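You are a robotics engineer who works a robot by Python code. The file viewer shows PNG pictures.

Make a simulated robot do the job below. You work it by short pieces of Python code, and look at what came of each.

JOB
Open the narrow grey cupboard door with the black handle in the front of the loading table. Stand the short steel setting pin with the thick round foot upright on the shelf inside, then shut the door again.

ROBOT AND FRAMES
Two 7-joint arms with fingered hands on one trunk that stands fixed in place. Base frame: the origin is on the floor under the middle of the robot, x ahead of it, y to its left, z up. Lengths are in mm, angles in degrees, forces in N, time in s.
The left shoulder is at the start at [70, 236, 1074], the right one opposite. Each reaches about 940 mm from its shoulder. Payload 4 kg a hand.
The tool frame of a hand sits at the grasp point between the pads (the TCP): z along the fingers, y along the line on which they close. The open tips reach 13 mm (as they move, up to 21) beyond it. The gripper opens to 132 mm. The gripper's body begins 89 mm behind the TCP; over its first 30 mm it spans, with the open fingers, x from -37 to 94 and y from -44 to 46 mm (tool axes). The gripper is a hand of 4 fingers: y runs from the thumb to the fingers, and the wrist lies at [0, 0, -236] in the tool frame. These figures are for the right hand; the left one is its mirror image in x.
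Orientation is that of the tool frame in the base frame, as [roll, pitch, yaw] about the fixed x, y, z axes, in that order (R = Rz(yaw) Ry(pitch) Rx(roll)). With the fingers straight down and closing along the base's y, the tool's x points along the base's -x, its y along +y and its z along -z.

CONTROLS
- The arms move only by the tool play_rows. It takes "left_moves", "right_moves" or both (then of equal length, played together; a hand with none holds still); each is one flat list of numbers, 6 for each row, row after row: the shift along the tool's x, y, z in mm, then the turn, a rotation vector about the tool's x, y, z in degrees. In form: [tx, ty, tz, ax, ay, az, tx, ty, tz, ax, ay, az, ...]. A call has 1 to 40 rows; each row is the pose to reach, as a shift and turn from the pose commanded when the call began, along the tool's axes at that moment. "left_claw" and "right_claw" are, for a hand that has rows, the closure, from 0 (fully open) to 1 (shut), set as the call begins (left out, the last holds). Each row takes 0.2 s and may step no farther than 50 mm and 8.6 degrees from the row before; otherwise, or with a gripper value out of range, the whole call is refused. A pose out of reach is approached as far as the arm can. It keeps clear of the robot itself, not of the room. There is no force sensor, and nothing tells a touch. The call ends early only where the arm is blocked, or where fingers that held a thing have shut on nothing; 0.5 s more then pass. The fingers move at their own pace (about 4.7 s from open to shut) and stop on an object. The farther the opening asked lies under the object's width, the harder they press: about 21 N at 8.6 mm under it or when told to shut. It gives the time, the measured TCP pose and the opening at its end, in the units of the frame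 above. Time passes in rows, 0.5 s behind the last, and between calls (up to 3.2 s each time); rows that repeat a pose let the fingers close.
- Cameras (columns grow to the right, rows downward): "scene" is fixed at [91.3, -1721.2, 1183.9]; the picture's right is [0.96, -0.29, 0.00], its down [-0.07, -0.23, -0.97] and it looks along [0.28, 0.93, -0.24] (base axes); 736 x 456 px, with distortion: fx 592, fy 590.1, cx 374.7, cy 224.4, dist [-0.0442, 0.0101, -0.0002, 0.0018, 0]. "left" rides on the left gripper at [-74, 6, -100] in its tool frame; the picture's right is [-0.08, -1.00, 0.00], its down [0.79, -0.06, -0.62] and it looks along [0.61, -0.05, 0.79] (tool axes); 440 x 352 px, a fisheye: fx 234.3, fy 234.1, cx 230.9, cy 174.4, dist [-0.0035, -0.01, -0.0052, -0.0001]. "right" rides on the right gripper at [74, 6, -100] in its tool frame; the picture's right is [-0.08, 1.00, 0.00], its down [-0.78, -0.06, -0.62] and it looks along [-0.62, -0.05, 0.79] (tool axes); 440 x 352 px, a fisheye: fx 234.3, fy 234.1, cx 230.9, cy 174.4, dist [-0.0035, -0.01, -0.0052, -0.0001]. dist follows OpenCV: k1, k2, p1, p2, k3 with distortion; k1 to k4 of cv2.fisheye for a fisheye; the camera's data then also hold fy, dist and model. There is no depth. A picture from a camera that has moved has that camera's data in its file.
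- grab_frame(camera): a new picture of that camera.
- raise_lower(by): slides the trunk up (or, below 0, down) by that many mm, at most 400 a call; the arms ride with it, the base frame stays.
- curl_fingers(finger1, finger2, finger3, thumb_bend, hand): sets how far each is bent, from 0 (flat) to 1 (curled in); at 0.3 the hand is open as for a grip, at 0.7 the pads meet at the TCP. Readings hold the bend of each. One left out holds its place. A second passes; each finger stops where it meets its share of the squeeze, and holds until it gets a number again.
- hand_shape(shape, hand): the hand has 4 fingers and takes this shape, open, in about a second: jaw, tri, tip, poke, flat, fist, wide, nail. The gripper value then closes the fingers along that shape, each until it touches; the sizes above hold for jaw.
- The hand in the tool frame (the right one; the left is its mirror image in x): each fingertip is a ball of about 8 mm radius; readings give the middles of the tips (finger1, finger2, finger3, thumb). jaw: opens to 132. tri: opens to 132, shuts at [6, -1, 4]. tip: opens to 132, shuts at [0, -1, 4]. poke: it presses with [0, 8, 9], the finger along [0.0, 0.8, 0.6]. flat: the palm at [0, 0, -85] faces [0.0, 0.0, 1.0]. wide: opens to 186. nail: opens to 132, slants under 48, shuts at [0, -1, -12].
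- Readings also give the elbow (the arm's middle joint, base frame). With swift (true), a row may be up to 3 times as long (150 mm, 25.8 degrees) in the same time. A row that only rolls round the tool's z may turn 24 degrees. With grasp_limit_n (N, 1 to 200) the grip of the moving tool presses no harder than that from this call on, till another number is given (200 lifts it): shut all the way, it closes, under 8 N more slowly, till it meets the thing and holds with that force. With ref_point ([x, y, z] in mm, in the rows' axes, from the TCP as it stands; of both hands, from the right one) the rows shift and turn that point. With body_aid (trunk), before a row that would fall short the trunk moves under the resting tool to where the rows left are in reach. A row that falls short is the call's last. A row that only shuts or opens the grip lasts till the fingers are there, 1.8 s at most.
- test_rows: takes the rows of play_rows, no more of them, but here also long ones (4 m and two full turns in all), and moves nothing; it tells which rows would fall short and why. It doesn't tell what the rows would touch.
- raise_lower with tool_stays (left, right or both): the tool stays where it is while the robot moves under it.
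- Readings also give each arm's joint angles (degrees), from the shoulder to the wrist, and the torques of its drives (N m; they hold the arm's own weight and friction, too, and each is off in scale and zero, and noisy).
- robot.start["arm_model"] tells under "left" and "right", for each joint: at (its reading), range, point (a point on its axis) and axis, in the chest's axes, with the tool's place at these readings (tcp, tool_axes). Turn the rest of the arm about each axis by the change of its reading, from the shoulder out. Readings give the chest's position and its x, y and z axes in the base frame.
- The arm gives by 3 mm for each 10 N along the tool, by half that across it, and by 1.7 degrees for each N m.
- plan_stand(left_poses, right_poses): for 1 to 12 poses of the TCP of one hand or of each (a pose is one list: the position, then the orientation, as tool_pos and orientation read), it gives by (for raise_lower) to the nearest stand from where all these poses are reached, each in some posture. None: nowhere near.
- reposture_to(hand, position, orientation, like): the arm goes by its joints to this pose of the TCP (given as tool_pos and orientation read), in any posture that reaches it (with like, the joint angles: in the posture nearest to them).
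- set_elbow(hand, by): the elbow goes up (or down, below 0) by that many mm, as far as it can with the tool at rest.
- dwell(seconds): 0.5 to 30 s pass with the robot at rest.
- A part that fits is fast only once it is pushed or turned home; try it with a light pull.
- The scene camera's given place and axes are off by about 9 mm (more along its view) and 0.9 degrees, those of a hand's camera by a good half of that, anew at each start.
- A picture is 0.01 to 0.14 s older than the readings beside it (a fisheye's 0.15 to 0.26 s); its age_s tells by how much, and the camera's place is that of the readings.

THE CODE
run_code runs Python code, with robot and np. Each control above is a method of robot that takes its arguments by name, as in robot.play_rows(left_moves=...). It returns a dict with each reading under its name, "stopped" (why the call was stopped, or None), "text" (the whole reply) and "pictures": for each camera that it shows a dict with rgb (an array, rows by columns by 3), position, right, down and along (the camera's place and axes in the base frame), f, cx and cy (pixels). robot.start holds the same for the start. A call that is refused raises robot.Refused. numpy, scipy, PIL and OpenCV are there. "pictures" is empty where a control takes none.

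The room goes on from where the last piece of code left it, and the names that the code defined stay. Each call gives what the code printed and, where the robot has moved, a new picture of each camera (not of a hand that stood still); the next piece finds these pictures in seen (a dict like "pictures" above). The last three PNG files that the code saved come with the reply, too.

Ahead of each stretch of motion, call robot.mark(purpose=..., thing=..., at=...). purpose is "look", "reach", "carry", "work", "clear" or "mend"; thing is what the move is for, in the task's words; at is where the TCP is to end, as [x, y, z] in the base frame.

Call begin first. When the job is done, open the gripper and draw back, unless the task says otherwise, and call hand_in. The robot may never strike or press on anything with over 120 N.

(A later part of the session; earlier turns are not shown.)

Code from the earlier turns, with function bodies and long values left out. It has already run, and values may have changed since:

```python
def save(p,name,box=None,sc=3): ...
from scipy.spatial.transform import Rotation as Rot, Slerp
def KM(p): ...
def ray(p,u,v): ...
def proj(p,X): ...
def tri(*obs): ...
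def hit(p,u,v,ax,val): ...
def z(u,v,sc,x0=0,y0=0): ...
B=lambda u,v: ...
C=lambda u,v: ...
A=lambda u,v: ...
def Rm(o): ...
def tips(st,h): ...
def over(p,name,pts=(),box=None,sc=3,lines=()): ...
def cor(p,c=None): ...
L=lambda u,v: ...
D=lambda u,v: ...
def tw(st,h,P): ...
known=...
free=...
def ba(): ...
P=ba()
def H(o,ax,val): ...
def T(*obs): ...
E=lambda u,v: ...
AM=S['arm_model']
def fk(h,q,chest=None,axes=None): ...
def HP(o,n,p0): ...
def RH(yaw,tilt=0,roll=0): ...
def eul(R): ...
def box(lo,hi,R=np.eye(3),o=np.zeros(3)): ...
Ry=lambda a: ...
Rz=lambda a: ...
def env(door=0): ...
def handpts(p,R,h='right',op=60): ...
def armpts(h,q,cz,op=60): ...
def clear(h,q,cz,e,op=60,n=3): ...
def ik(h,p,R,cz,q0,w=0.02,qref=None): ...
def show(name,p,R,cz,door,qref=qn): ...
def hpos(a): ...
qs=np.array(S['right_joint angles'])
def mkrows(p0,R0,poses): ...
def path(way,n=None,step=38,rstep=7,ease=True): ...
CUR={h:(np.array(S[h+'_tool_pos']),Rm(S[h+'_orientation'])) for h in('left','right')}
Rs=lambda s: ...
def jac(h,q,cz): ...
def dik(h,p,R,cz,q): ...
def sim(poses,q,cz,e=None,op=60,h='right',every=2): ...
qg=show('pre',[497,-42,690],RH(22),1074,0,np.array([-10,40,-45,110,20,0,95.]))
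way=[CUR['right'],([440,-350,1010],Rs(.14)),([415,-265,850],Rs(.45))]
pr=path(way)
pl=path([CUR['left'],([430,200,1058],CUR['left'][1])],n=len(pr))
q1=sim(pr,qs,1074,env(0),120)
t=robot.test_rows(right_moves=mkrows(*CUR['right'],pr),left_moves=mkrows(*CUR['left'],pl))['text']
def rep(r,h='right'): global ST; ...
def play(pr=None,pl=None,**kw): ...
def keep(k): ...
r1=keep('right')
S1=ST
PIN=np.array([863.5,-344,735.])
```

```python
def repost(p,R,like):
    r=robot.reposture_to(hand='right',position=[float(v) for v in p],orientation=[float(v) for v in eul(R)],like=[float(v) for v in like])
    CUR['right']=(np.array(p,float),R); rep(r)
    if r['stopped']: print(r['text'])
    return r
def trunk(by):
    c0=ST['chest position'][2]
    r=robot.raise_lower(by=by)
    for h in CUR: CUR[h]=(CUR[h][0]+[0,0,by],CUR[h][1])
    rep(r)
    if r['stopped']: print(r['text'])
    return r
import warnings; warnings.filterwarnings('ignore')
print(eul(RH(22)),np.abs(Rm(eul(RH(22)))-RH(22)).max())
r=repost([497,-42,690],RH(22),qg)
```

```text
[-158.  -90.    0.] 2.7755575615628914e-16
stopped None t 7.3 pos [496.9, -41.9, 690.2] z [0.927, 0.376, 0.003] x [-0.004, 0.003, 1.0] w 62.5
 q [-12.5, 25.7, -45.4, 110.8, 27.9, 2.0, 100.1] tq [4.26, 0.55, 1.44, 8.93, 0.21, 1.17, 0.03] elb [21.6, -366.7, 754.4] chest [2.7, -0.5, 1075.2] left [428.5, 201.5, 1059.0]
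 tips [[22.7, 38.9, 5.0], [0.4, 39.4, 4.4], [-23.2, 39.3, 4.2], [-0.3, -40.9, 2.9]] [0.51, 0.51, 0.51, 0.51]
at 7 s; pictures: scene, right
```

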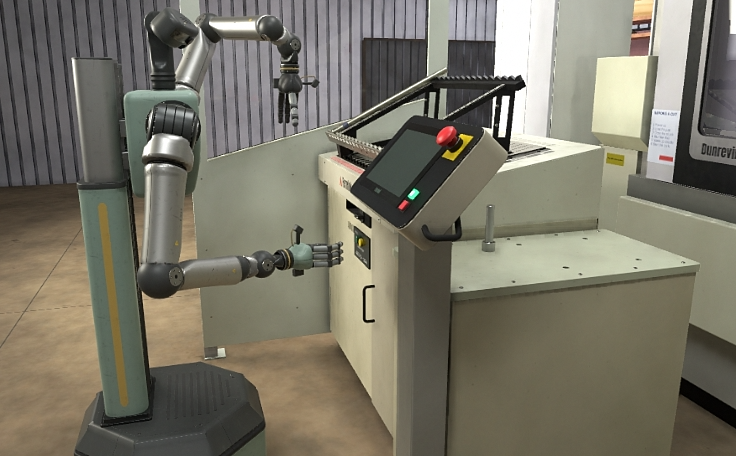

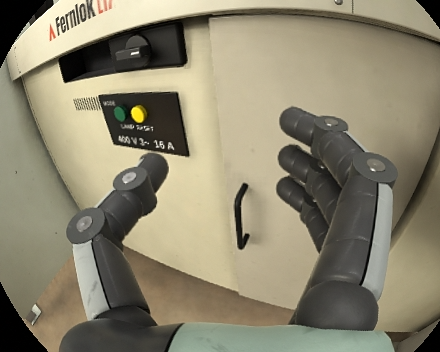

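```python
r2=keep('right'); sc2=keep('scene'); S2=ST
r=trunk(-214)
```

```text
stopped None t 10.5 pos [496.4, -42.3, 476.2] z [0.927, 0.376, 0.001] x [-0.001, 0.001, 1.0] w 62.5
 q [-12.4, 25.8, -45.5, 111.0, 28.0, 1.9, 100.1] tq [4.19, -0.33, 1.4, 9.03, 0.2, 1.1, 0.03] elb [18.9, -366.7, 542.3] chest [0.9, -0.2, 859.7] left [428.5, 202.0, 846.1]
 tips [[22.7, 38.9, 5.0], [0.4, 39.4, 4.4], [-23.2, 39.3, 4.2], [-0.3, -40.9, 2.9]] [0.51, 0.51, 0.51, 0.51]
at 10 s; pictures: scene, right, left
```

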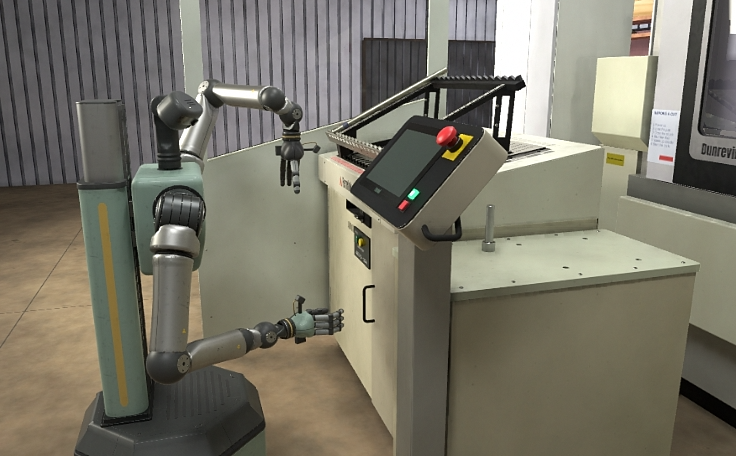

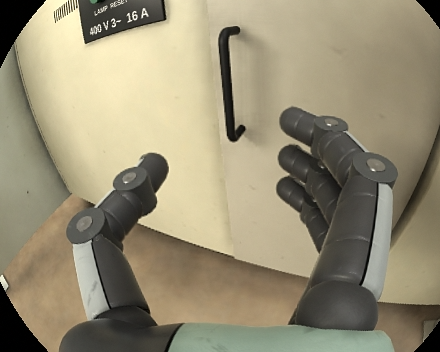

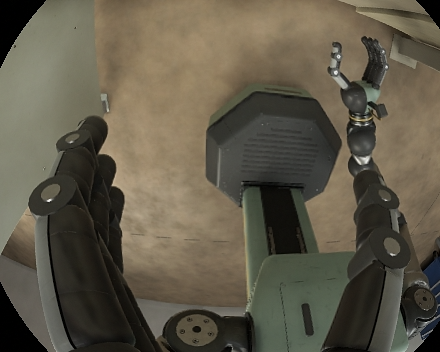

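```python
r3=keep('right'); sc3=keep('scene'); S3=ST
hp=np.vstack([P['h_top_root'],P['h_bot_root'],P['h_top_out'],P['h_bot_out'],P['door_bl']])
over(cor(r2),'a.png',np.vstack([hp,tips(S2,'right')]),(0,0,440,352),3)
over(cor(r3),'b.png',np.vstack([hp,tips(S3,'right')]),(120,0,340,220),6)
over(cor(sc3),'c.png',np.vstack([hp,tips(S3,'right')]),(270,260,400,370),8)
```

```text
at 10 s; pictures: a.png, b.png, c.png
```

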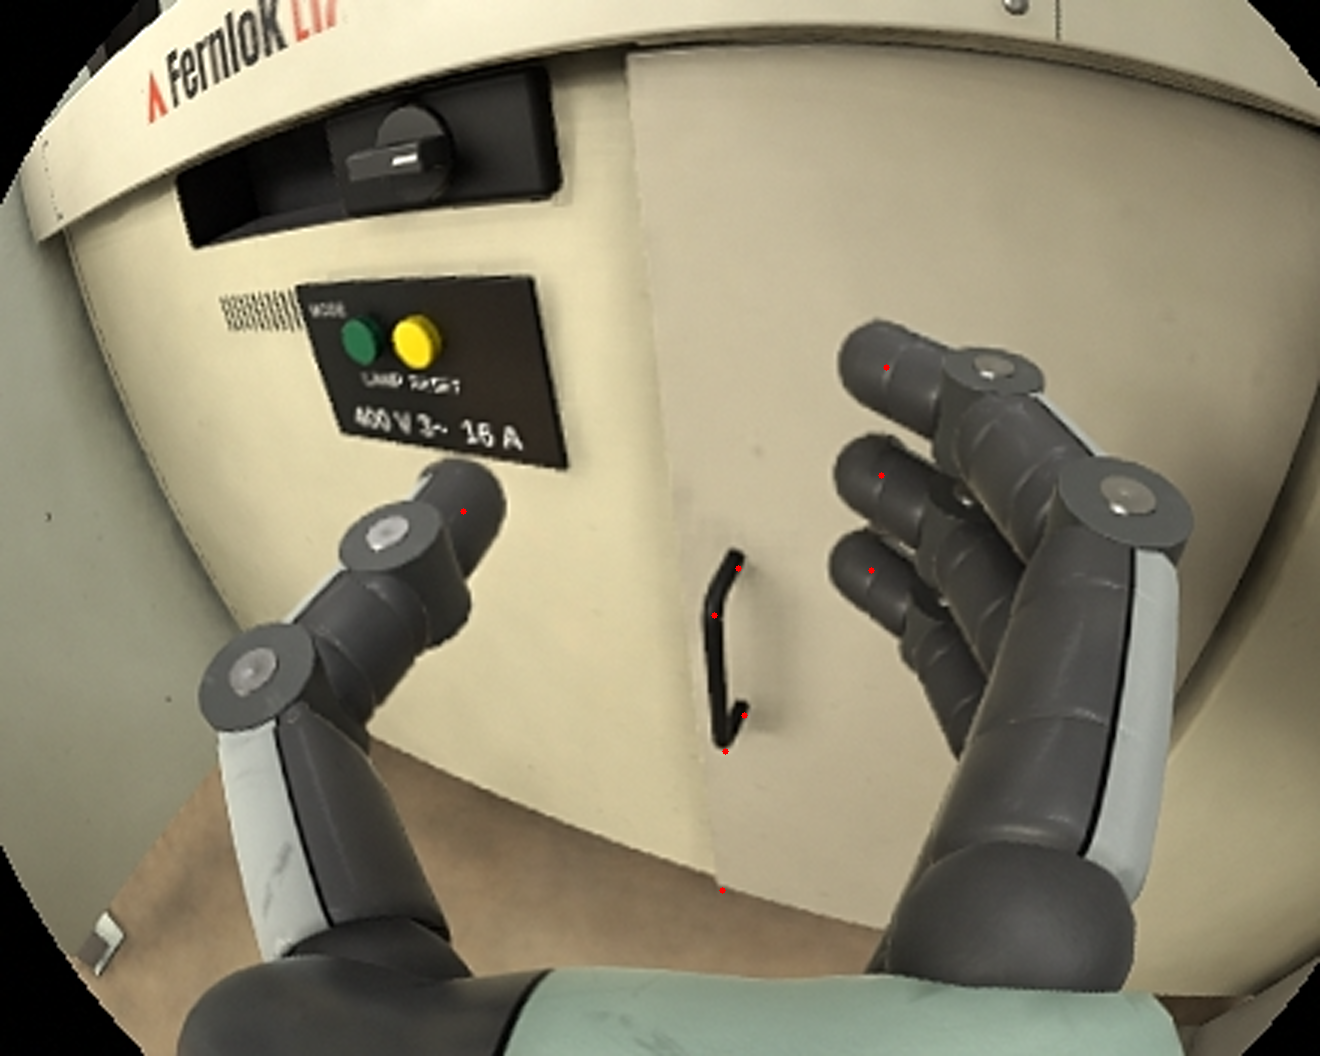

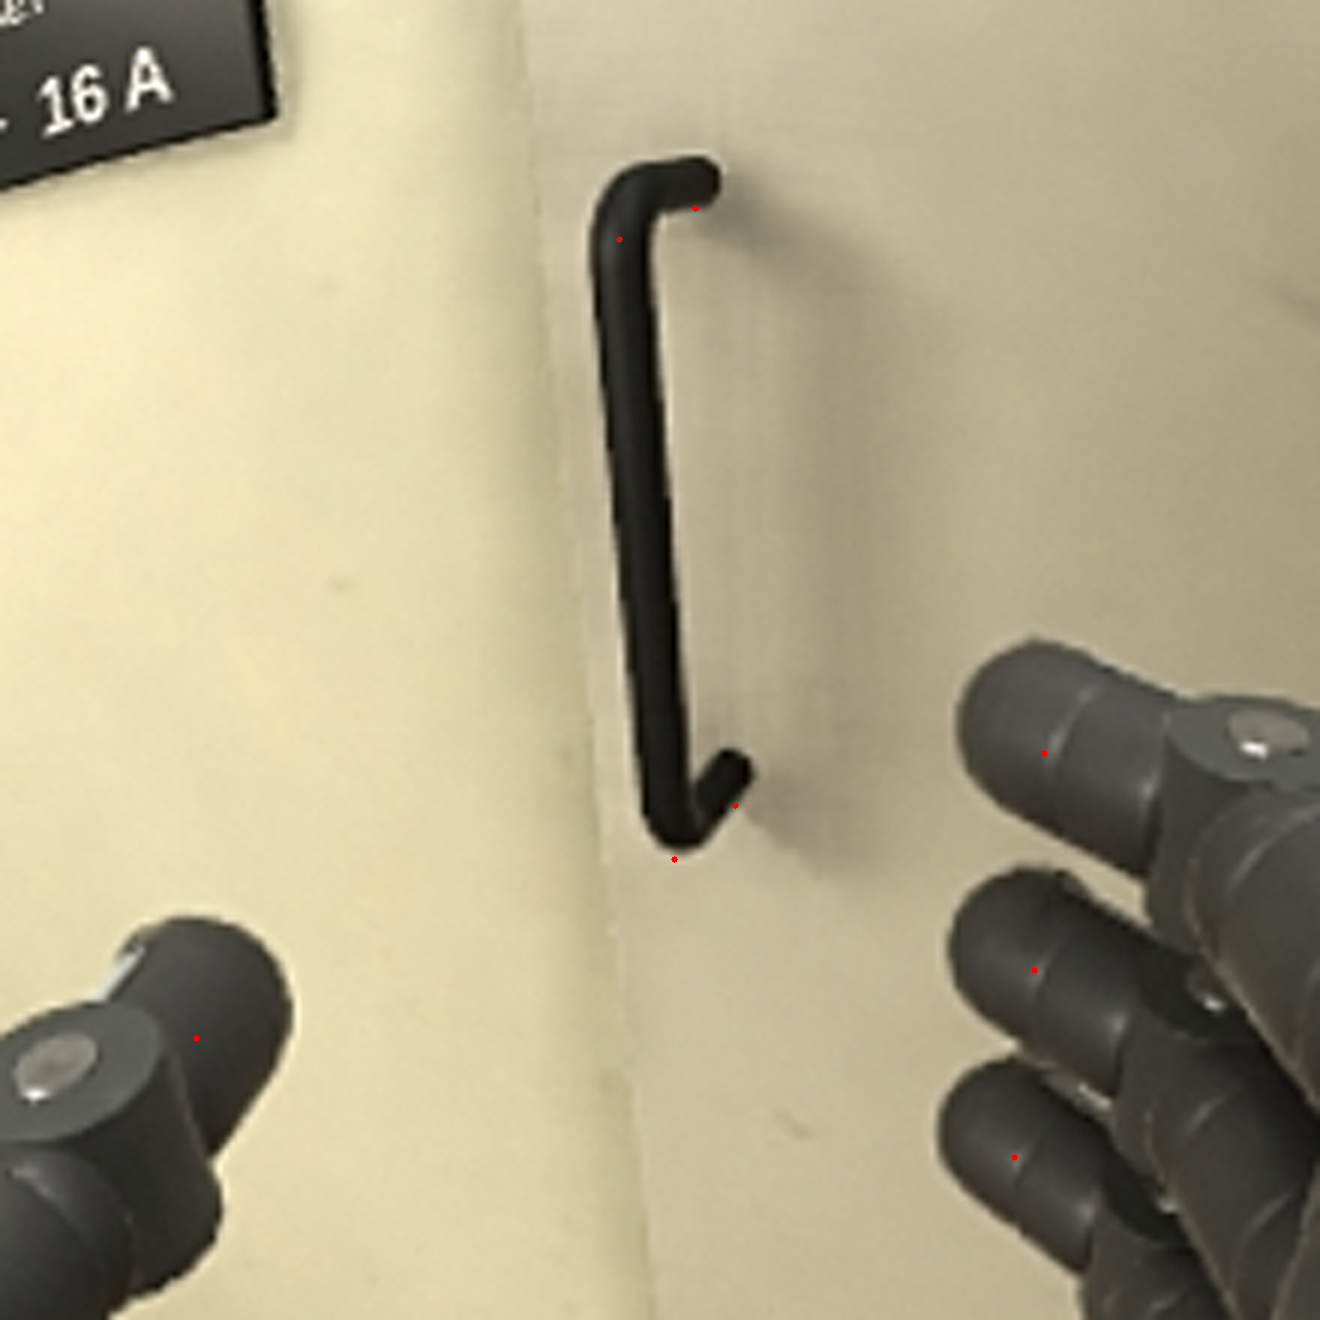

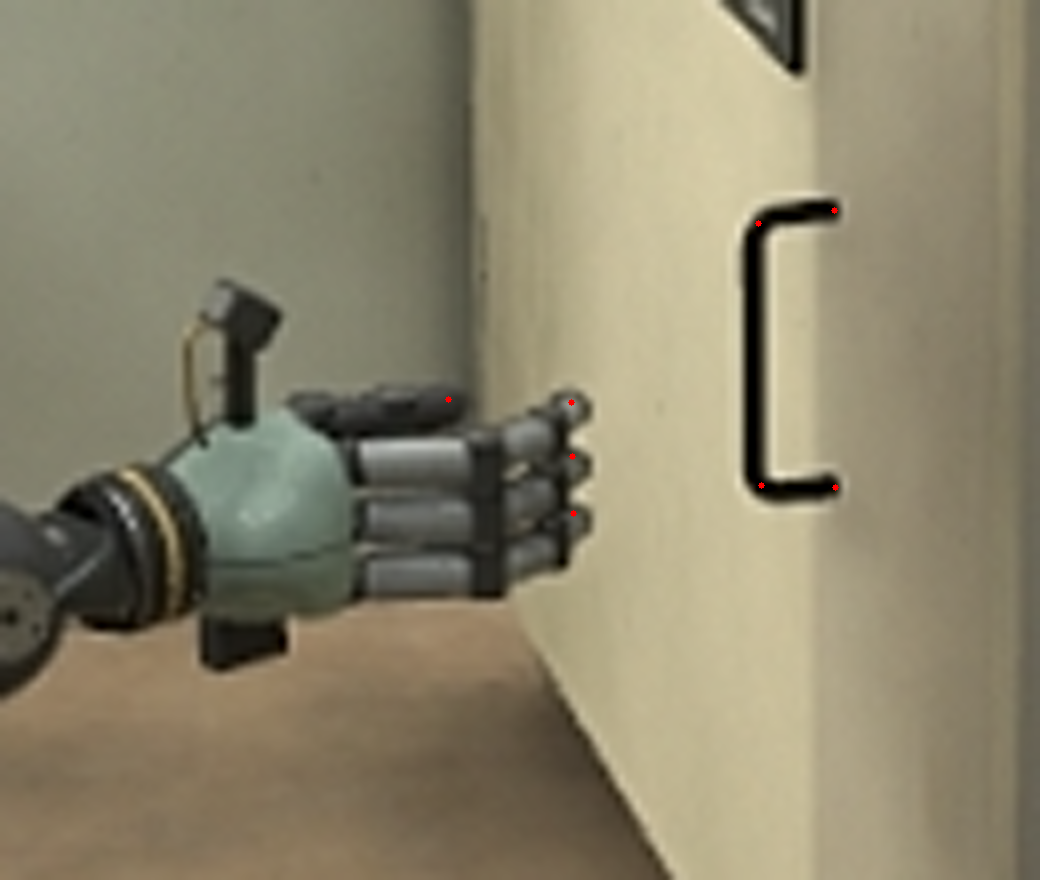

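```python
R1=lambda u,v:(r1,*z(u,v,4,100,0)); R2=lambda u,v:(r2,*z(u,v,3)); R3=lambda u,v:(r3,*z(u,v,6,120,0)); S3c=lambda u,v:(sc3,*z(u,v,8,270,260))
free['h_top_root']+=[R1(614,237),R2(736,556),R3(700,180)]
free['h_bot_root']+=[R1(486,235),R2(743,707),R3(735,768)]
free['h_top_out']+=[R1(579,200),R3(632,200)]
free['h_bot_out']+=[R1(459,207),R2(724,740),R3(676,828)]
free['door_bl']+=[R1(297,221),R2(716,886)]
free['plate_br']=[R1(724,141),R2(567,468),R3(275,118),C(1190,316),S3c(802,77)]
free['plate_tr']=[R1(877,147),R2(533,277)]
free['bolt']=[R1(927,436),R2(1015,3),B(316,278),C(1160,385)]
free['door_tl']=[R1(980,229),R2(627,56)]
free['tbolt']=[R1(679,782),C(923,393)]
free['pinfoot']=[R1(767,997),E(389,529)]
free['foot']+=[R2(106,911)]
t3=tips(S3,'right')
known+=[(S3c(572,408),t3[0],.5),(S3c(572,464),t3[1],.5),(S3c(573,522),t3[2],.5),(S3c(448,403),t3[3],.5),
(R3(1040,724),t3[0],1.5),(R3(1027,947),t3[1],1.5),(R3(1009,1132),t3[2],1.5),(R3(205,1005),t3[3],2.5)]
P=ba()
xd=P['h_top_root'][0]
print('door right edge',[H(R1(*q),0,xd) for q in[(148,456),(400,572),(700,712)]])
for v in(300,500,700):
    o=R3(620+(v-260)*0.085,v); print([H(o,0,x) for x in(605,610,615)])
print('bar from scene',H(S3c(753,350),1,P['h_top_root'][1]))
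```

```text
known scene [-0.1  0.3]
known scene [-0.3  0.1]
known scene [-0.2 -0.1]
known scene [-0.2  0.8]
known scene [0.1 0.4]
known scene [0.1 0.3]
known scene [ 0.3 -0. ]
known right [-0.4 -1.9]
known right [ 0.3 -2.4]
known right [ 0.5 -2.1]
known right [-1.7 -3.4]
known left [0.5 1.1]
known left [-0.1  0.1]
known left [-0.3 -1.1]
known left [-2.7 -1.6]
known scene [-0.2  0.2]
known scene [-0.2  0.1]
known scene [-0.2 -0. ]
known scene [-0.1  0.4]
known right [0.6 1.9]
known right [0.8 1. ]
known right [0.2 1.5]
known right [-1.9  1.6]
h_top_root [646.9   2.8 538.7] [ 0.1 -0.1 -0.1  0.2 -0.5 -0.1  0.   0.3  0.1 -0.3]
h_bot_root [646.7   2.3 419.4] [ 0.2 -0.2  0.4  0.3 -0.3 -0.2 -0.4 -0.7  0.2  0.4]
h_top_out [614.7   2.3 537. ] [-0.2  0.2  0.1  1.   0.9  0.1  0.4  0.5 -0.4  0.3]
h_bot_out [615.2   2.5 423. ] [-0.1 -0.1 -0.1 -0.2  0.7 -0.2  0.3 -0.4 -0.3  0.7  0.2 -0.1]
door_bl [646.6  31.6 107.9] [ 0.3  0.1  0.3 -0.6 -0.5 -0.7  0.4 -0.6]
scr_bl [ 492.1 -434.6  969.3] [ 0.4 -0.2  0.  -0.2]
scr_tl [ 588.2 -436.6 1079.5] [ 0.6 -1.6  0.  -0.4]
scr_br [ 487.1 -676.2  969.4] [ 0.9 -0.4  0.  -0.6]
foot [197.5 766.    3.8] [ 0.3 -1.7 -2.3  0.3  2.6  3.7]
plate_br [663.3 104.2 561.2] [ 0.2  0.3 -0.   0.2 -0.3 -0.1 -0.5  0.5 -0.2  0.2]
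plate_tr [663.8 103.8 669.7] [-0.2  0.3 -0.2 -0.1]
bolt [629.6 -98.4 785.8] [-0.6  0.5 -0.3 -0.1 -0.1 -0.5 -0.  -0.1]
door_tl [638.9  29.9 766.2] [ 1.2 -1.4  0.7  0.4]
tbolt [ 661.5 -262.4  739.9] [-0.3  0.2  0.4  0.1]
pinfoot [ 860.3 -347.6  751.4] [-0.5 -0.2  0.2 -0.6]
scene [12.97, -4.19, 4.02, 0.29, 0.7, 0.23]
right [3.81, 0.47, -2.76, -0.3, 0.26, -0.42]
left [-2.34, -6.35, 7.94, 0.22, -0.42, 0.37]
door right edge [array([ 646.9, -235.3,  118.3]), array([ 646.9, -234.8,  530.9]), array([ 646.9, -233.2,  741.5])]
[array([605. ,   0.3, 522.1]), array([610. ,   2.5, 521.4]), array([615. ,   4.8, 520.6])]
[array([605. ,   0.1, 489.3]), array([610. ,   2.4, 487.8]), array([615. ,   4.6, 486.2])]
[array([605. ,  -0.1, 453.9]), array([610. ,   2.1, 451.4]), array([615. ,   4.4, 449. ])]
bar from scene [611.9   2.8 482.3]
at 10 s; pictures: none, as the robot has not moved
```

```python
HB=np.array([611,2.5,479.]); HG=np.array([649,-232,0.])
_hp=handpts
def handpts(p,R,h='right',op=60):
    X,r=_hp(p,R,h,op); s=1 if h=='right' else -1
    return np.vstack([X,p+R@[-s*42,0,-115]]),np.r_[r,22]
g=HB+RH(20)@[0,1,1]
pr=path([CUR['right'],(g,RH(20))],step=28)
sim(pr,ST['right_joint angles'],860,env(0),40,every=9)
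r=play(pr,right_claw=.73)
r4=keep('right') if False else dict(r['pictures']['right'],name='right') if 'right' in r['pictures'] else None
print(r['pictures'].keys())
```

```text
0 [504.9 -39.  476.2] [-11.5  24.8 -45.5 110.   27.8   1.4 100.2] 0.1 [  28.9 -361.1  537.7] [(116, 'door', 'hand'), (138, 'front', 'hand')]
6 [612.3   1.9 479. ] [  2.9  13.5 -44.2  94.8  24.1  -2.4 101.7] 0.1 [ 112.2 -295.4  518.9] [(9, 'door', 'hand'), (27, 'front', 'hand')]
stopped None t 12.3 pos [610.8, 1.6, 476.7] z [0.94, 0.342, -0.001] x [0.002, -0.003, 1.0] w 32.0
 q [2.6, 13.6, -43.9, 95.1, 24.0, -2.4, 101.7] tq [8.78, -2.67, 1.71, 9.61, 0.34, 1.0, -0.04] elb [107.0, -297.6, 520.4] chest [1.2, 0.1, 859.4] left [428.4, 202.3, 845.7]
 tips [[23.4, 25.5, 4.9], [0.1, 25.6, 5.3], [-23.6, 25.0, 5.7], [0.2, -24.6, 3.5]] [0.6, 0.6, 0.6, 0.61]
dict_keys([])
at 12 s; pictures: scene, right
```

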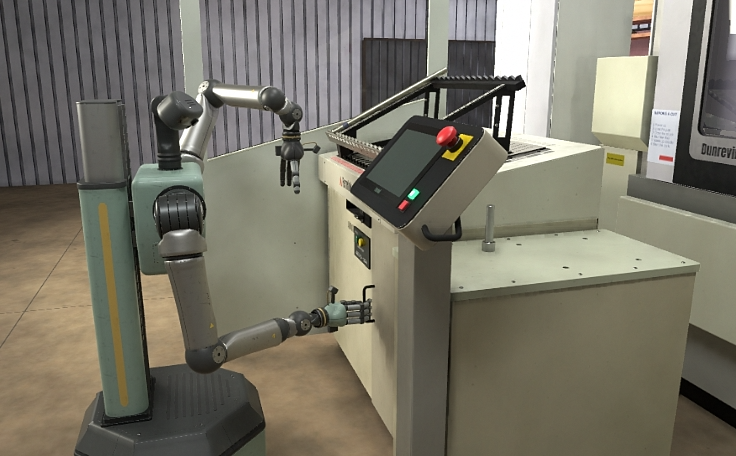

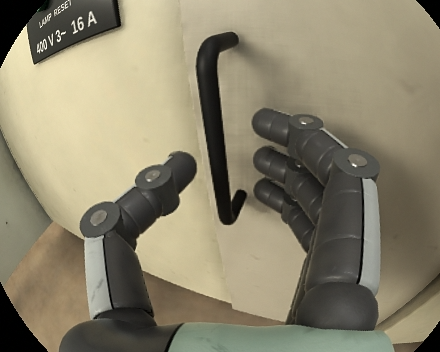

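```python
r4=keep('right'); sc4=keep('scene'); S4=ST
over(cor(r4),'a.png',np.vstack([P['h_top_root'],P['h_bot_root'],tips(S4,'right')]),(120,10,340,240),5,lines=[(HB-[0,0,55],HB+[0,0,55])])
over(cor(sc4),'b.png',tips(S4,'right'),(310,265,400,345),10)
def gpose(a,yw=None,dz=1):
    yw=20+a*50/90 if yw is None else yw
    return hpos(a)+RH(yw)@[0,1,dz],RH(yw)
pr=[gpose(a) for a in np.linspace(0,92,17)[1:]]
sim(pr,ST['right_joint angles'],860,lambda i:env(92*(i+1)/16),10,every=3)
print(robot.test_rows(right_moves=mkrows(*CUR['right'],pr))['text'])
```

```text
0 [589.  -3. 479.] [  0.6  17.4 -44.4  98.7  21.8  -1.8 103. ] 0.0 [  98.1 -318.8  522.5] [(15, 'door', 'hand'), (47, 'front', 'hand')]
3 [523.8 -31.3 479. ] [ -5.5  30.7 -43.9 108.2  16.    2.8 109. ] 0.1 [  65.2 -394.4  549.8] [(16, 'door', 'hand'), (114, 'front', 'hand')]
6 [469.9 -77.6 479. ] [-10.6  44.9 -41.5 113.   11.6  12.5 116.5] 0.1 [  47.5 -466.3  599.9] [(18, 'door', 'hand'), (175, 'side', 'hand')]
9 [ 432.2 -137.9  479. ] [-14.4  58.  -38.1 112.1   9.2  26.9 124.1] 0.0 [  46.3 -520.1  660.1] [(18, 'door', 'hand'), (171, 'side', 'hand')]
12 [ 414.1 -206.6  479. ] [-14.8  67.2 -35.6 105.    6.6  44.2 130. ] 0.1 [  58.4 -548.8  707.3] [(16, 'door', 'hand'), (170, 'side', 'hand')]
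15 [ 417.2 -277.5  479. ] [ -5.6  70.6 -38.2  91.7  -3.   62.8 129.9] 0.1 [  83.8 -556.8  724.7] [(15, 'door', 'hand'), (158, 'post', 'hand')]
every row is in reach
right fingertips at the last pose, as now bent (base frame): [[442.0, -281.0, 502.0], [442.0, -281.0, 479.0], [442.0, -281.0, 456.0], [394.0, -267.0, 479.0]]
at 12 s; pictures: scene, a.png, b.png
```

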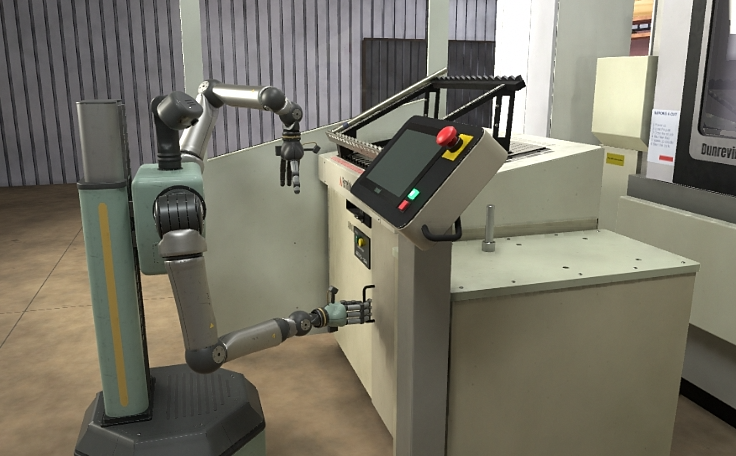

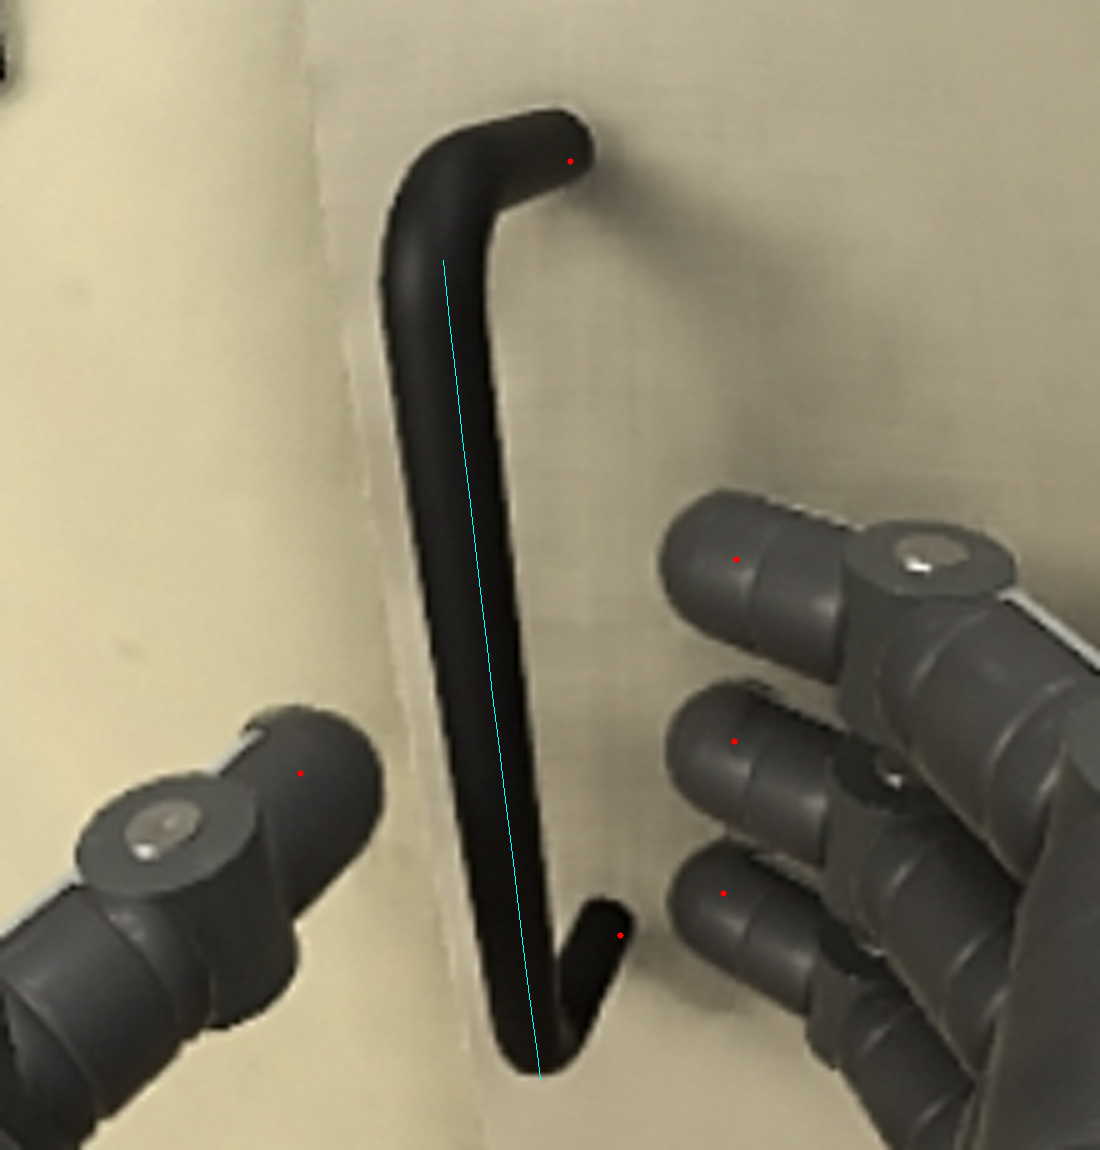

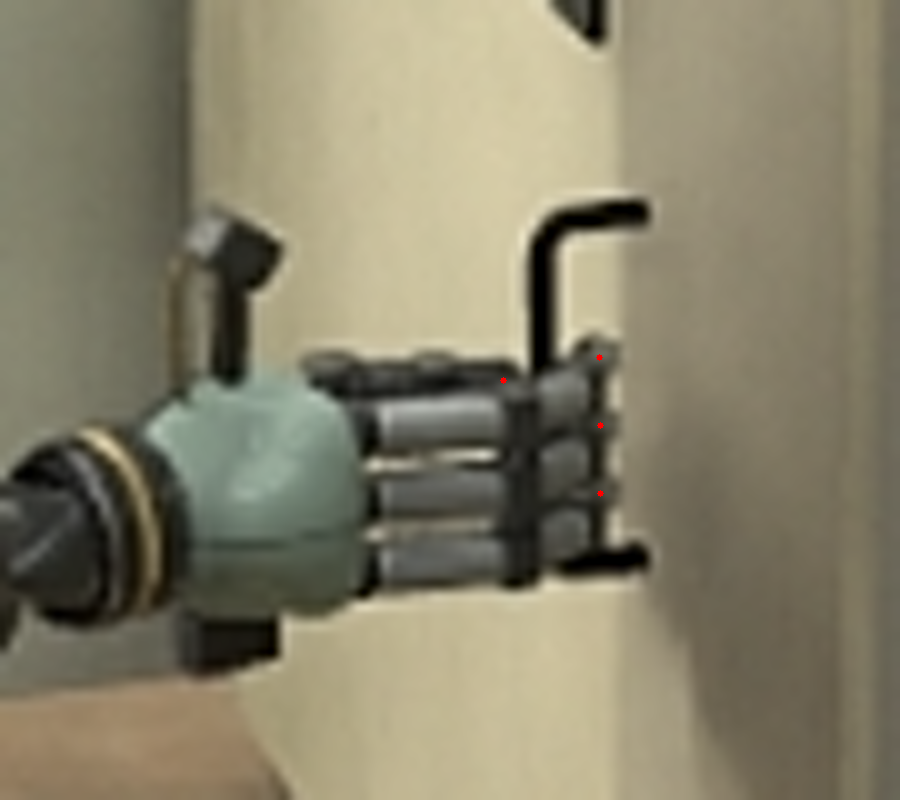

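```python
r=play([CUR['right']],right_claw=1.0)
```

```text
stopped None t 14.2 pos [610.8, 1.6, 476.5] z [0.941, 0.337, -0.0] x [-0.0, -0.0, 1.0] w 6.7
 q [2.6, 13.6, -43.9, 95.1, 24.0, -2.4, 101.6] tq [8.86, -3.84, 1.38, 9.33, 0.39, 1.13, -0.01] elb [107.0, -297.6, 520.4] chest [1.3, 0.0, 859.4] left [428.4, 202.3, 845.6]
 tips [[22.7, 8.5, 5.4], [-0.5, 9.0, 5.7], [-23.3, 9.1, 5.1], [-0.4, -12.4, 2.4]] [0.69, 0.69, 0.7, 0.67]
at 14 s; pictures: scene, right
```

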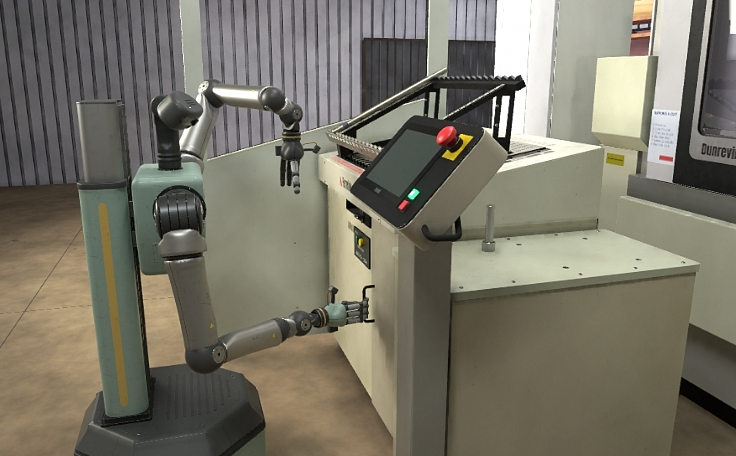

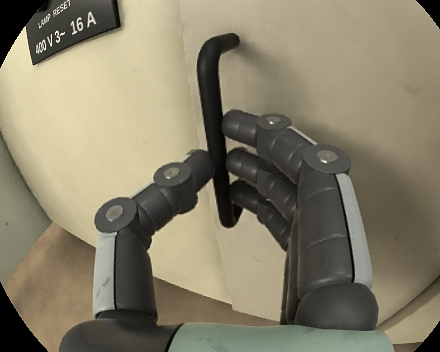

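```python
r5=keep('right'); S5=ST
CUR['right']=(np.array([611,1.7,477.]),RH(20))
HB=np.array([611,1.7,477.])
def gpose(a,yw=None):
    yw=20+a*50/90 if yw is None else yw
    return hpos(a),RH(yw)
robot.mark(purpose='work',thing='cupboard door (pull open by its black handle)',at=[float(round(v)) for v in hpos(90)])
r=play([gpose(a) for a in(1,3,6,10,15,20,26,32,38,42.5,45)])
```

```text
stopped None t 16.8 pos [456.3, -93.2, 478.1] z [0.705, 0.71, -0.005] x [0.007, 0.0, 1.0] w 6.4
 q [-11.7, 48.9, -40.6, 113.7, 10.5, 15.5, 118.9] tq [6.83, 7.37, 7.06, 10.02, 2.35, 1.71, 0.0] elb [43.5, -485.5, 615.2] chest [1.2, -1.2, 859.8] left [429.1, 200.0, 844.9]
 tips [[22.7, 8.5, 5.4], [-0.5, 9.0, 5.7], [-22.4, 10.1, 6.1], [0.2, -11.7, 1.8]] [0.69, 0.69, 0.69, 0.67]
at 17 s; pictures: scene, right
```

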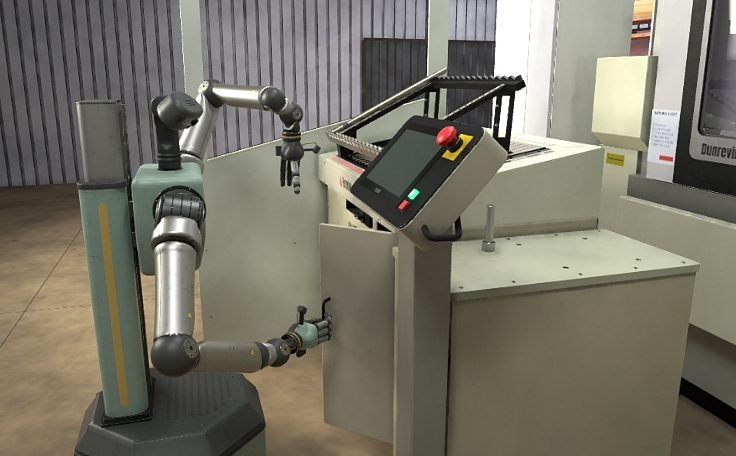

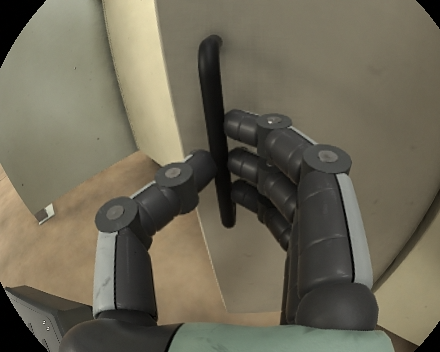

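```python
r6=keep('right'); S6=ST
r=play([gpose(a) for a in(47.5,52,58,64,70,76,81,84.5,87,88)]); print(hpos(88))
```

```text
stopped stopped in row 8 (right hand): the held thing left the tool; the commanded pose is now the measured one t 18.7 pos [412.6, -241.4, 479.4] z [0.407, 0.914, 0.001] x [0.002, -0.003, 1.0] w 0.0
 q [-13.4, 69.3, -33.7, 99.8, 2.6, 52.7, 131.1] tq [6.12, 14.14, 6.28, 4.02, 0.96, 0.91, 0.02] elb [62.6, -553.2, 718.6] chest [1.8, -1.9, 859.5] left [428.1, 200.9, 845.8]
 tips [[23.1, 0.6, 3.0], [0.2, 8.6, 5.2], [-22.8, 2.0, 4.0], [-0.6, -5.1, 2.4]] [0.73, 0.7, 0.73, 0.72]
time_s: 18.7
left_tool_pos: [428.1, 200.9, 845.8]
left_orientation: [179.9, -0.2, -180.0]
left_gripper_width: 131.8
left_shape: jaw
left_bend: [0.3, 0.3, 0.3, 0.3]
left_fingertips: [[-22.8, 74.9, 5.0], [0.6, 74.0, 4.9], [23.0, 74.4, 4.8], [0.1, -76.3, 4.2]]
left_joint angles: [160.1, 31.6, -128.6, 112.0, -76.3, 53.8, -113.6]
left_joint torques: [13.5, -1.93, 5.72, -4.95, -0.2, 0.09, 0.11]
left_elbow: [195.8, 396.2, 1141.9]
right_tool_pos: [412.6, -241.4, 479.4]
right_orientation: [-65.9, -89.8, -48.1]
right_gripper_width: 0.0
right_shape: jaw
right_bend: [0.73, 0.7, 0.73, 0.72]
right_fingertips: [[23.1, 0.6, 3.0], [0.2, 8.6, 5.2], [-22.8, 2.0, 4.0], [-0.6, -5.1, 2.4]]
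right_joint angles: [-13.4, 69.3, -33.7, 99.8, 2.6, 52.7, 131.1]
right_joint torques: [6.12, 14.14, 6.28, 4.02, 0.96, 0.91, 0.02]
right_elbow: [62.6, -553.2, 718.6]
right joints allow a turn about the tool's z of: [70.0, -320.0]
trunk travel left (down, up): [-339.0, 601.0]
chest position: [1.8, -1.9, 859.5]
chest axes: [[1.0, 0.0, -0.0021], [0.0, 1.0, 0.001], [0.0021, -0.001, 1.0]]
stopped in row 8 (right hand): the held thing left the tool; the commanded pose is now the measured one
[ 414.1 -261.8  477. ]
at 19 s; pictures: scene, right
```

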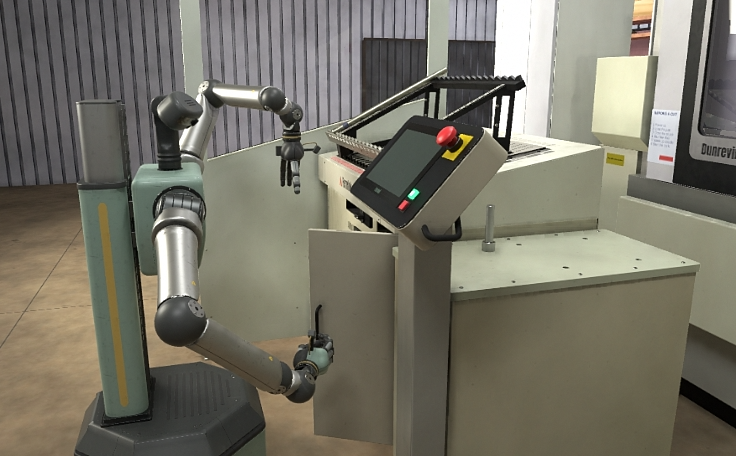

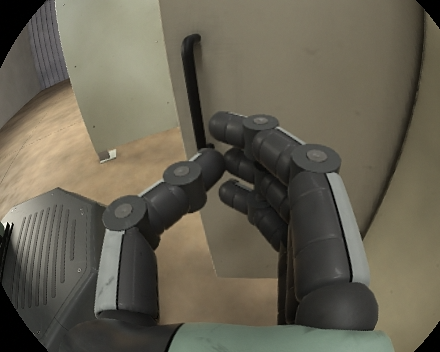

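```python
r7=keep('right'); sc7=keep('scene'); S7=ST
CUR['right']=(np.array(ST['right_tool_pos']),Rm(ST['right_orientation']))
l7=dict(robot.grab_frame(camera='left')['pictures']['left'],name='left')
def doorlines(a):
    f=lambda p:HG+Rz(a)@(np.array(p,float)-HG)
    c=[f([647,31,108]),f([647,31,766]),f([647,-234,766]),f([647,-234,108])]
    h=[f([647,2.5,539]),f([611,2.5,539]),f([611,2.5,419]),f([647,2.5,419])]
    return [(c[i],c[(i+1)%4]) for i in range(4)]+[(h[i],h[i+1]) for i in range(3)]
over(cor(r7),'a.png',lines=doorlines(72))
over(cor(l7),'b.png',box=(220,0,440,180),sc=6,lines=doorlines(72))
over(cor(sc7),'c.png',box=(280,210,420,456),sc=5,lines=doorlines(72))
```

```text
at 19 s; pictures: a.png, b.png, c.png
```

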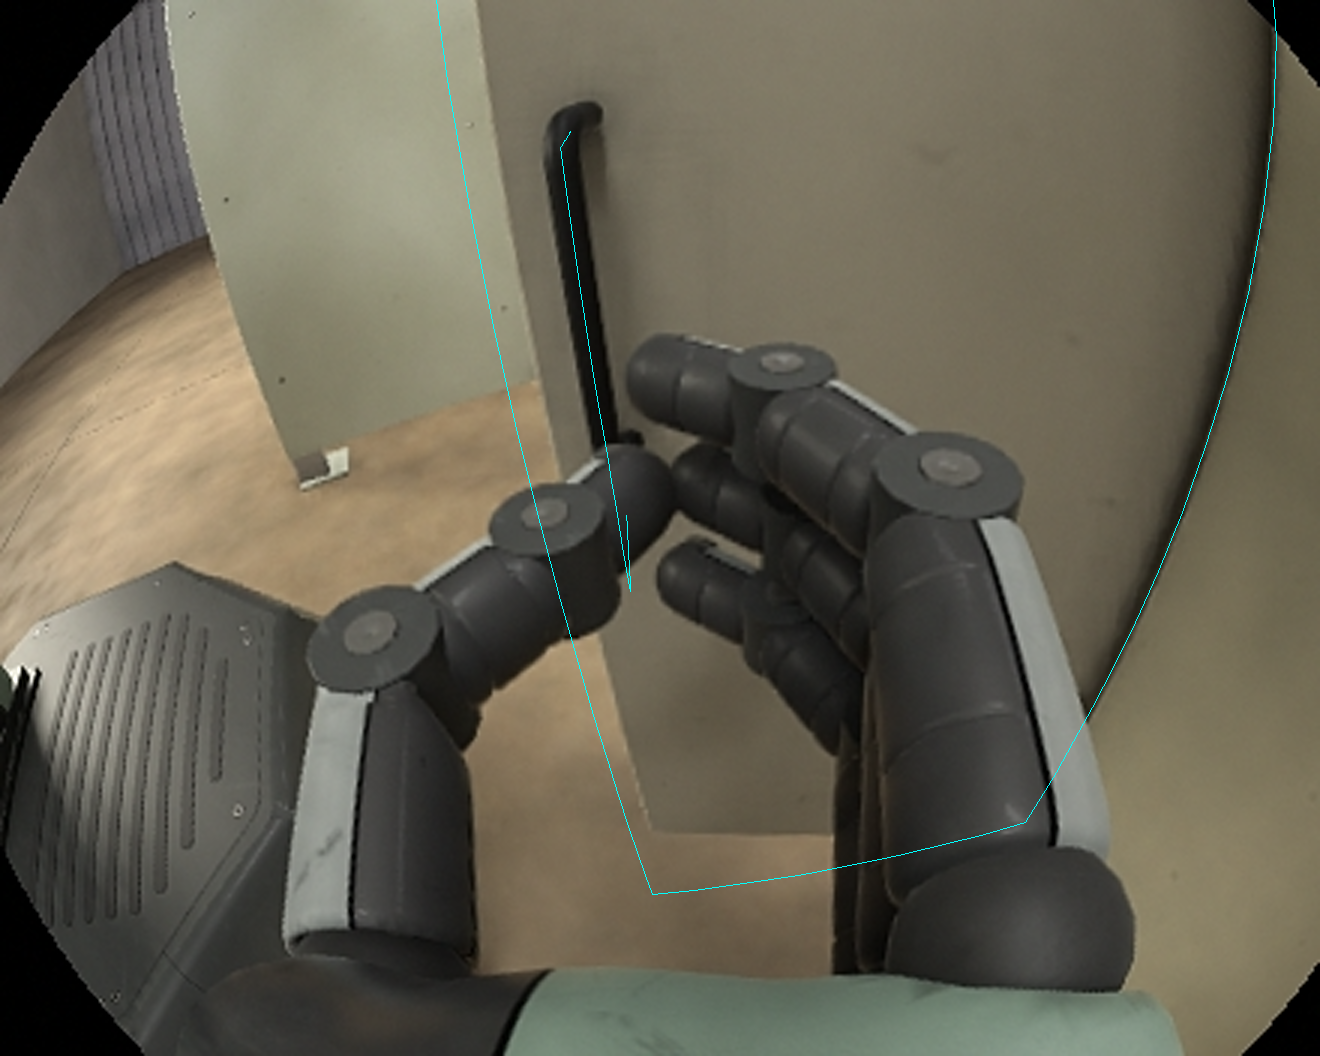

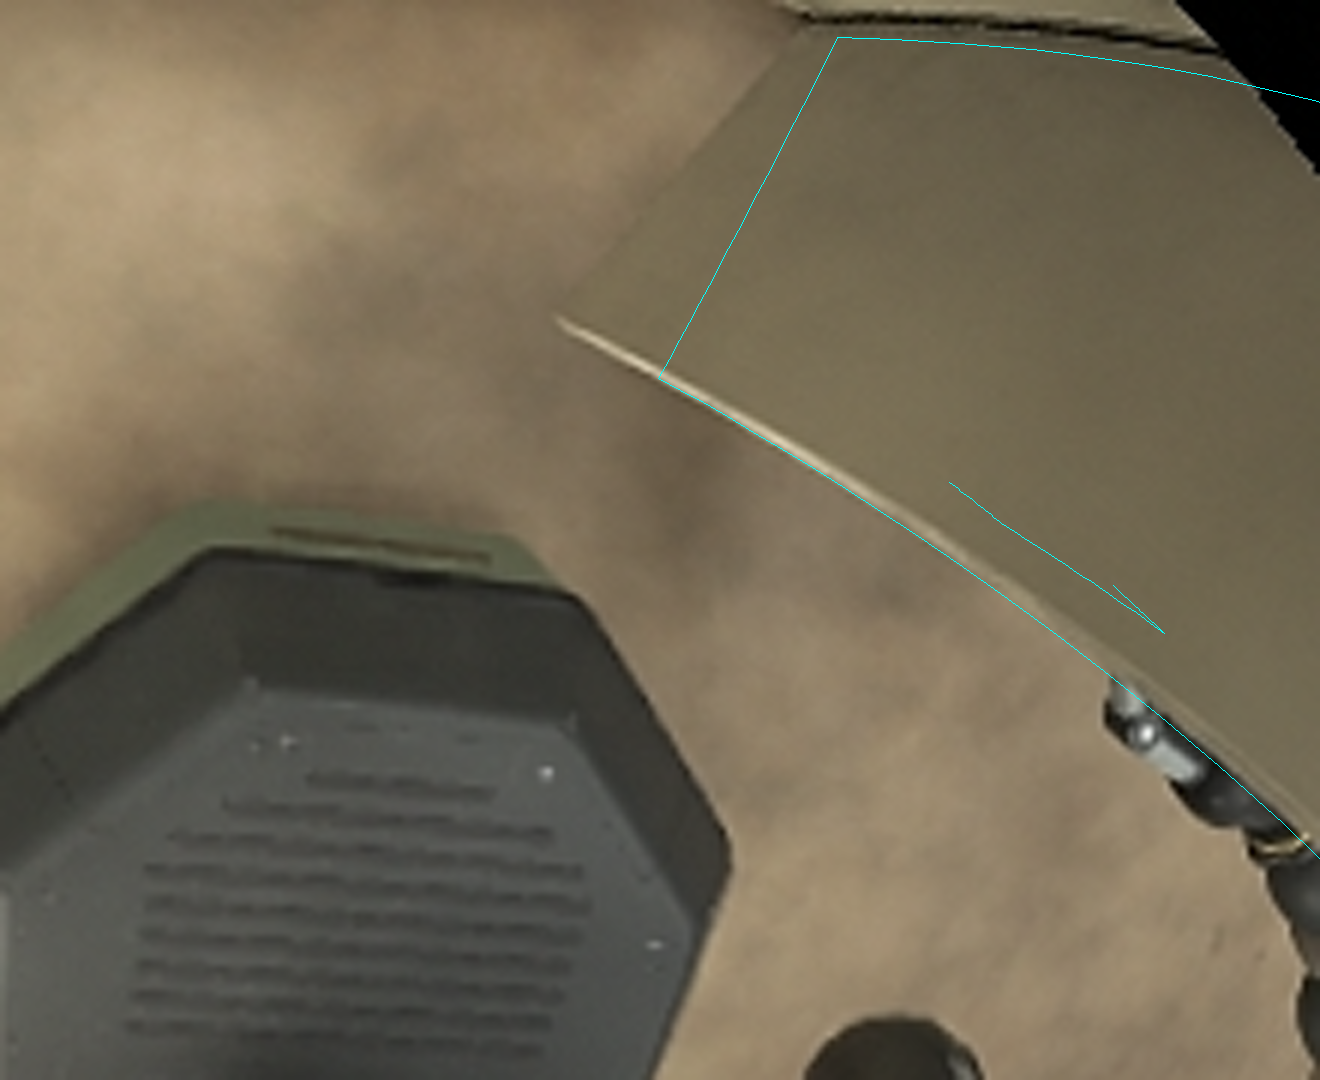

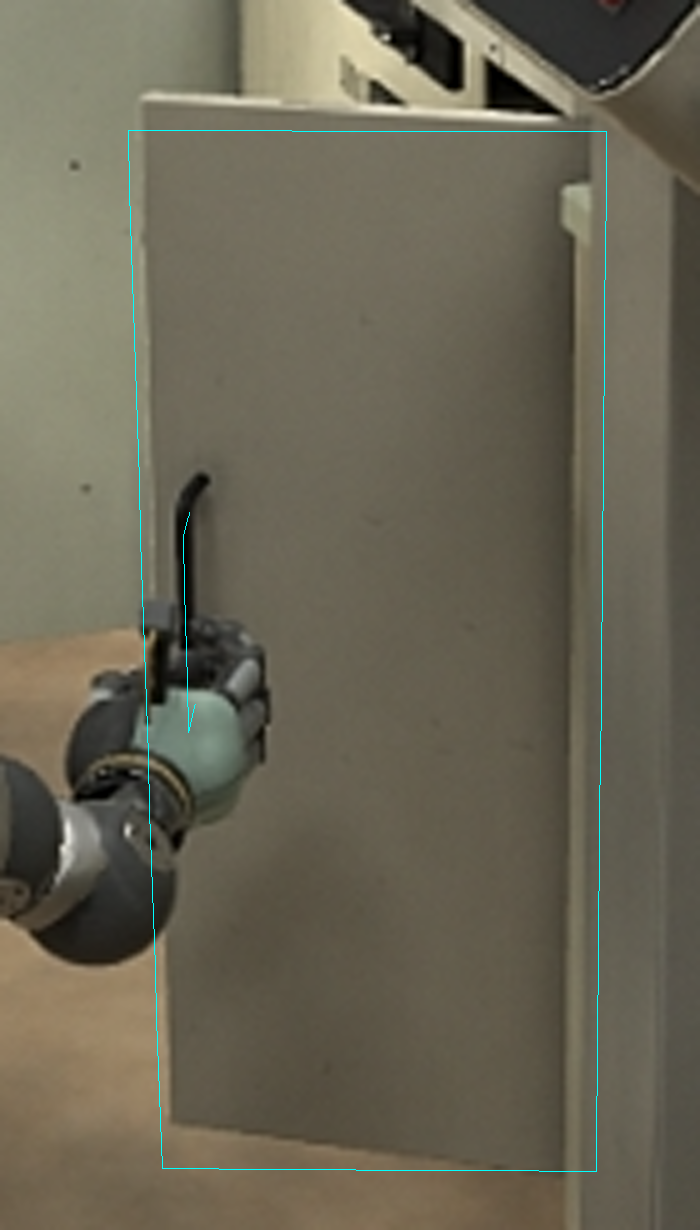

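```python
R7=lambda u,v:(r7,*z(u,v,3)); S7c=lambda u,v:(sc7,*z(u,v,5,280,210)); L7=lambda u,v:(l7,*z(u,v,6,220,0))
print('bl',T(R7(651,831),S7c(171,1121)),H(R7(651,831),2,108),H(S7c(171,1121),2,108),H(L7(568,330),2,108),H(L7(555,317),2,108))
print('hinge bottom inner',H(L7(805,22),2,108))
print('tl',H(S7c(145,100),2,766))
print('root top',T(R7(592,113),S7c(204,478)),H(S7c(204,478),2,539),'root bot',H(R7(634,439),2,419.4))
print('bottom edge',H(R7(830,834),2,108),H(S7c(562,1177),2,108))
over(cor(r7),'a.png',lines=doorlines(60))
over(cor(sc7),'c.png',box=(280,210,420,456),sc=5,lines=doorlines(60))
over(cor(r6),'b.png',lines=doorlines(45))
```

```text
bl (array([ 415.2, -107.1,  108.9]), array([1.4, 1.4])) [ 416.6 -106.9  108. ] [ 414.1 -105.3  108. ] [416.4 -88.8 108. ] [422.9 -79.3 108. ]
hinge bottom inner [ 652.7 -211.   108. ]
tl [421.  -88.4 766. ]
root top (array([ 444.9, -113.5,  539.5]), array([0.2, 0.2])) [ 445. -112.  539.] root bot [ 443.8 -118.7  419.4]
bottom edge [ 525.4 -166.1  108. ] [ 628.5 -234.3  108. ]
at 19 s; pictures: a.png, c.png, b.png
```

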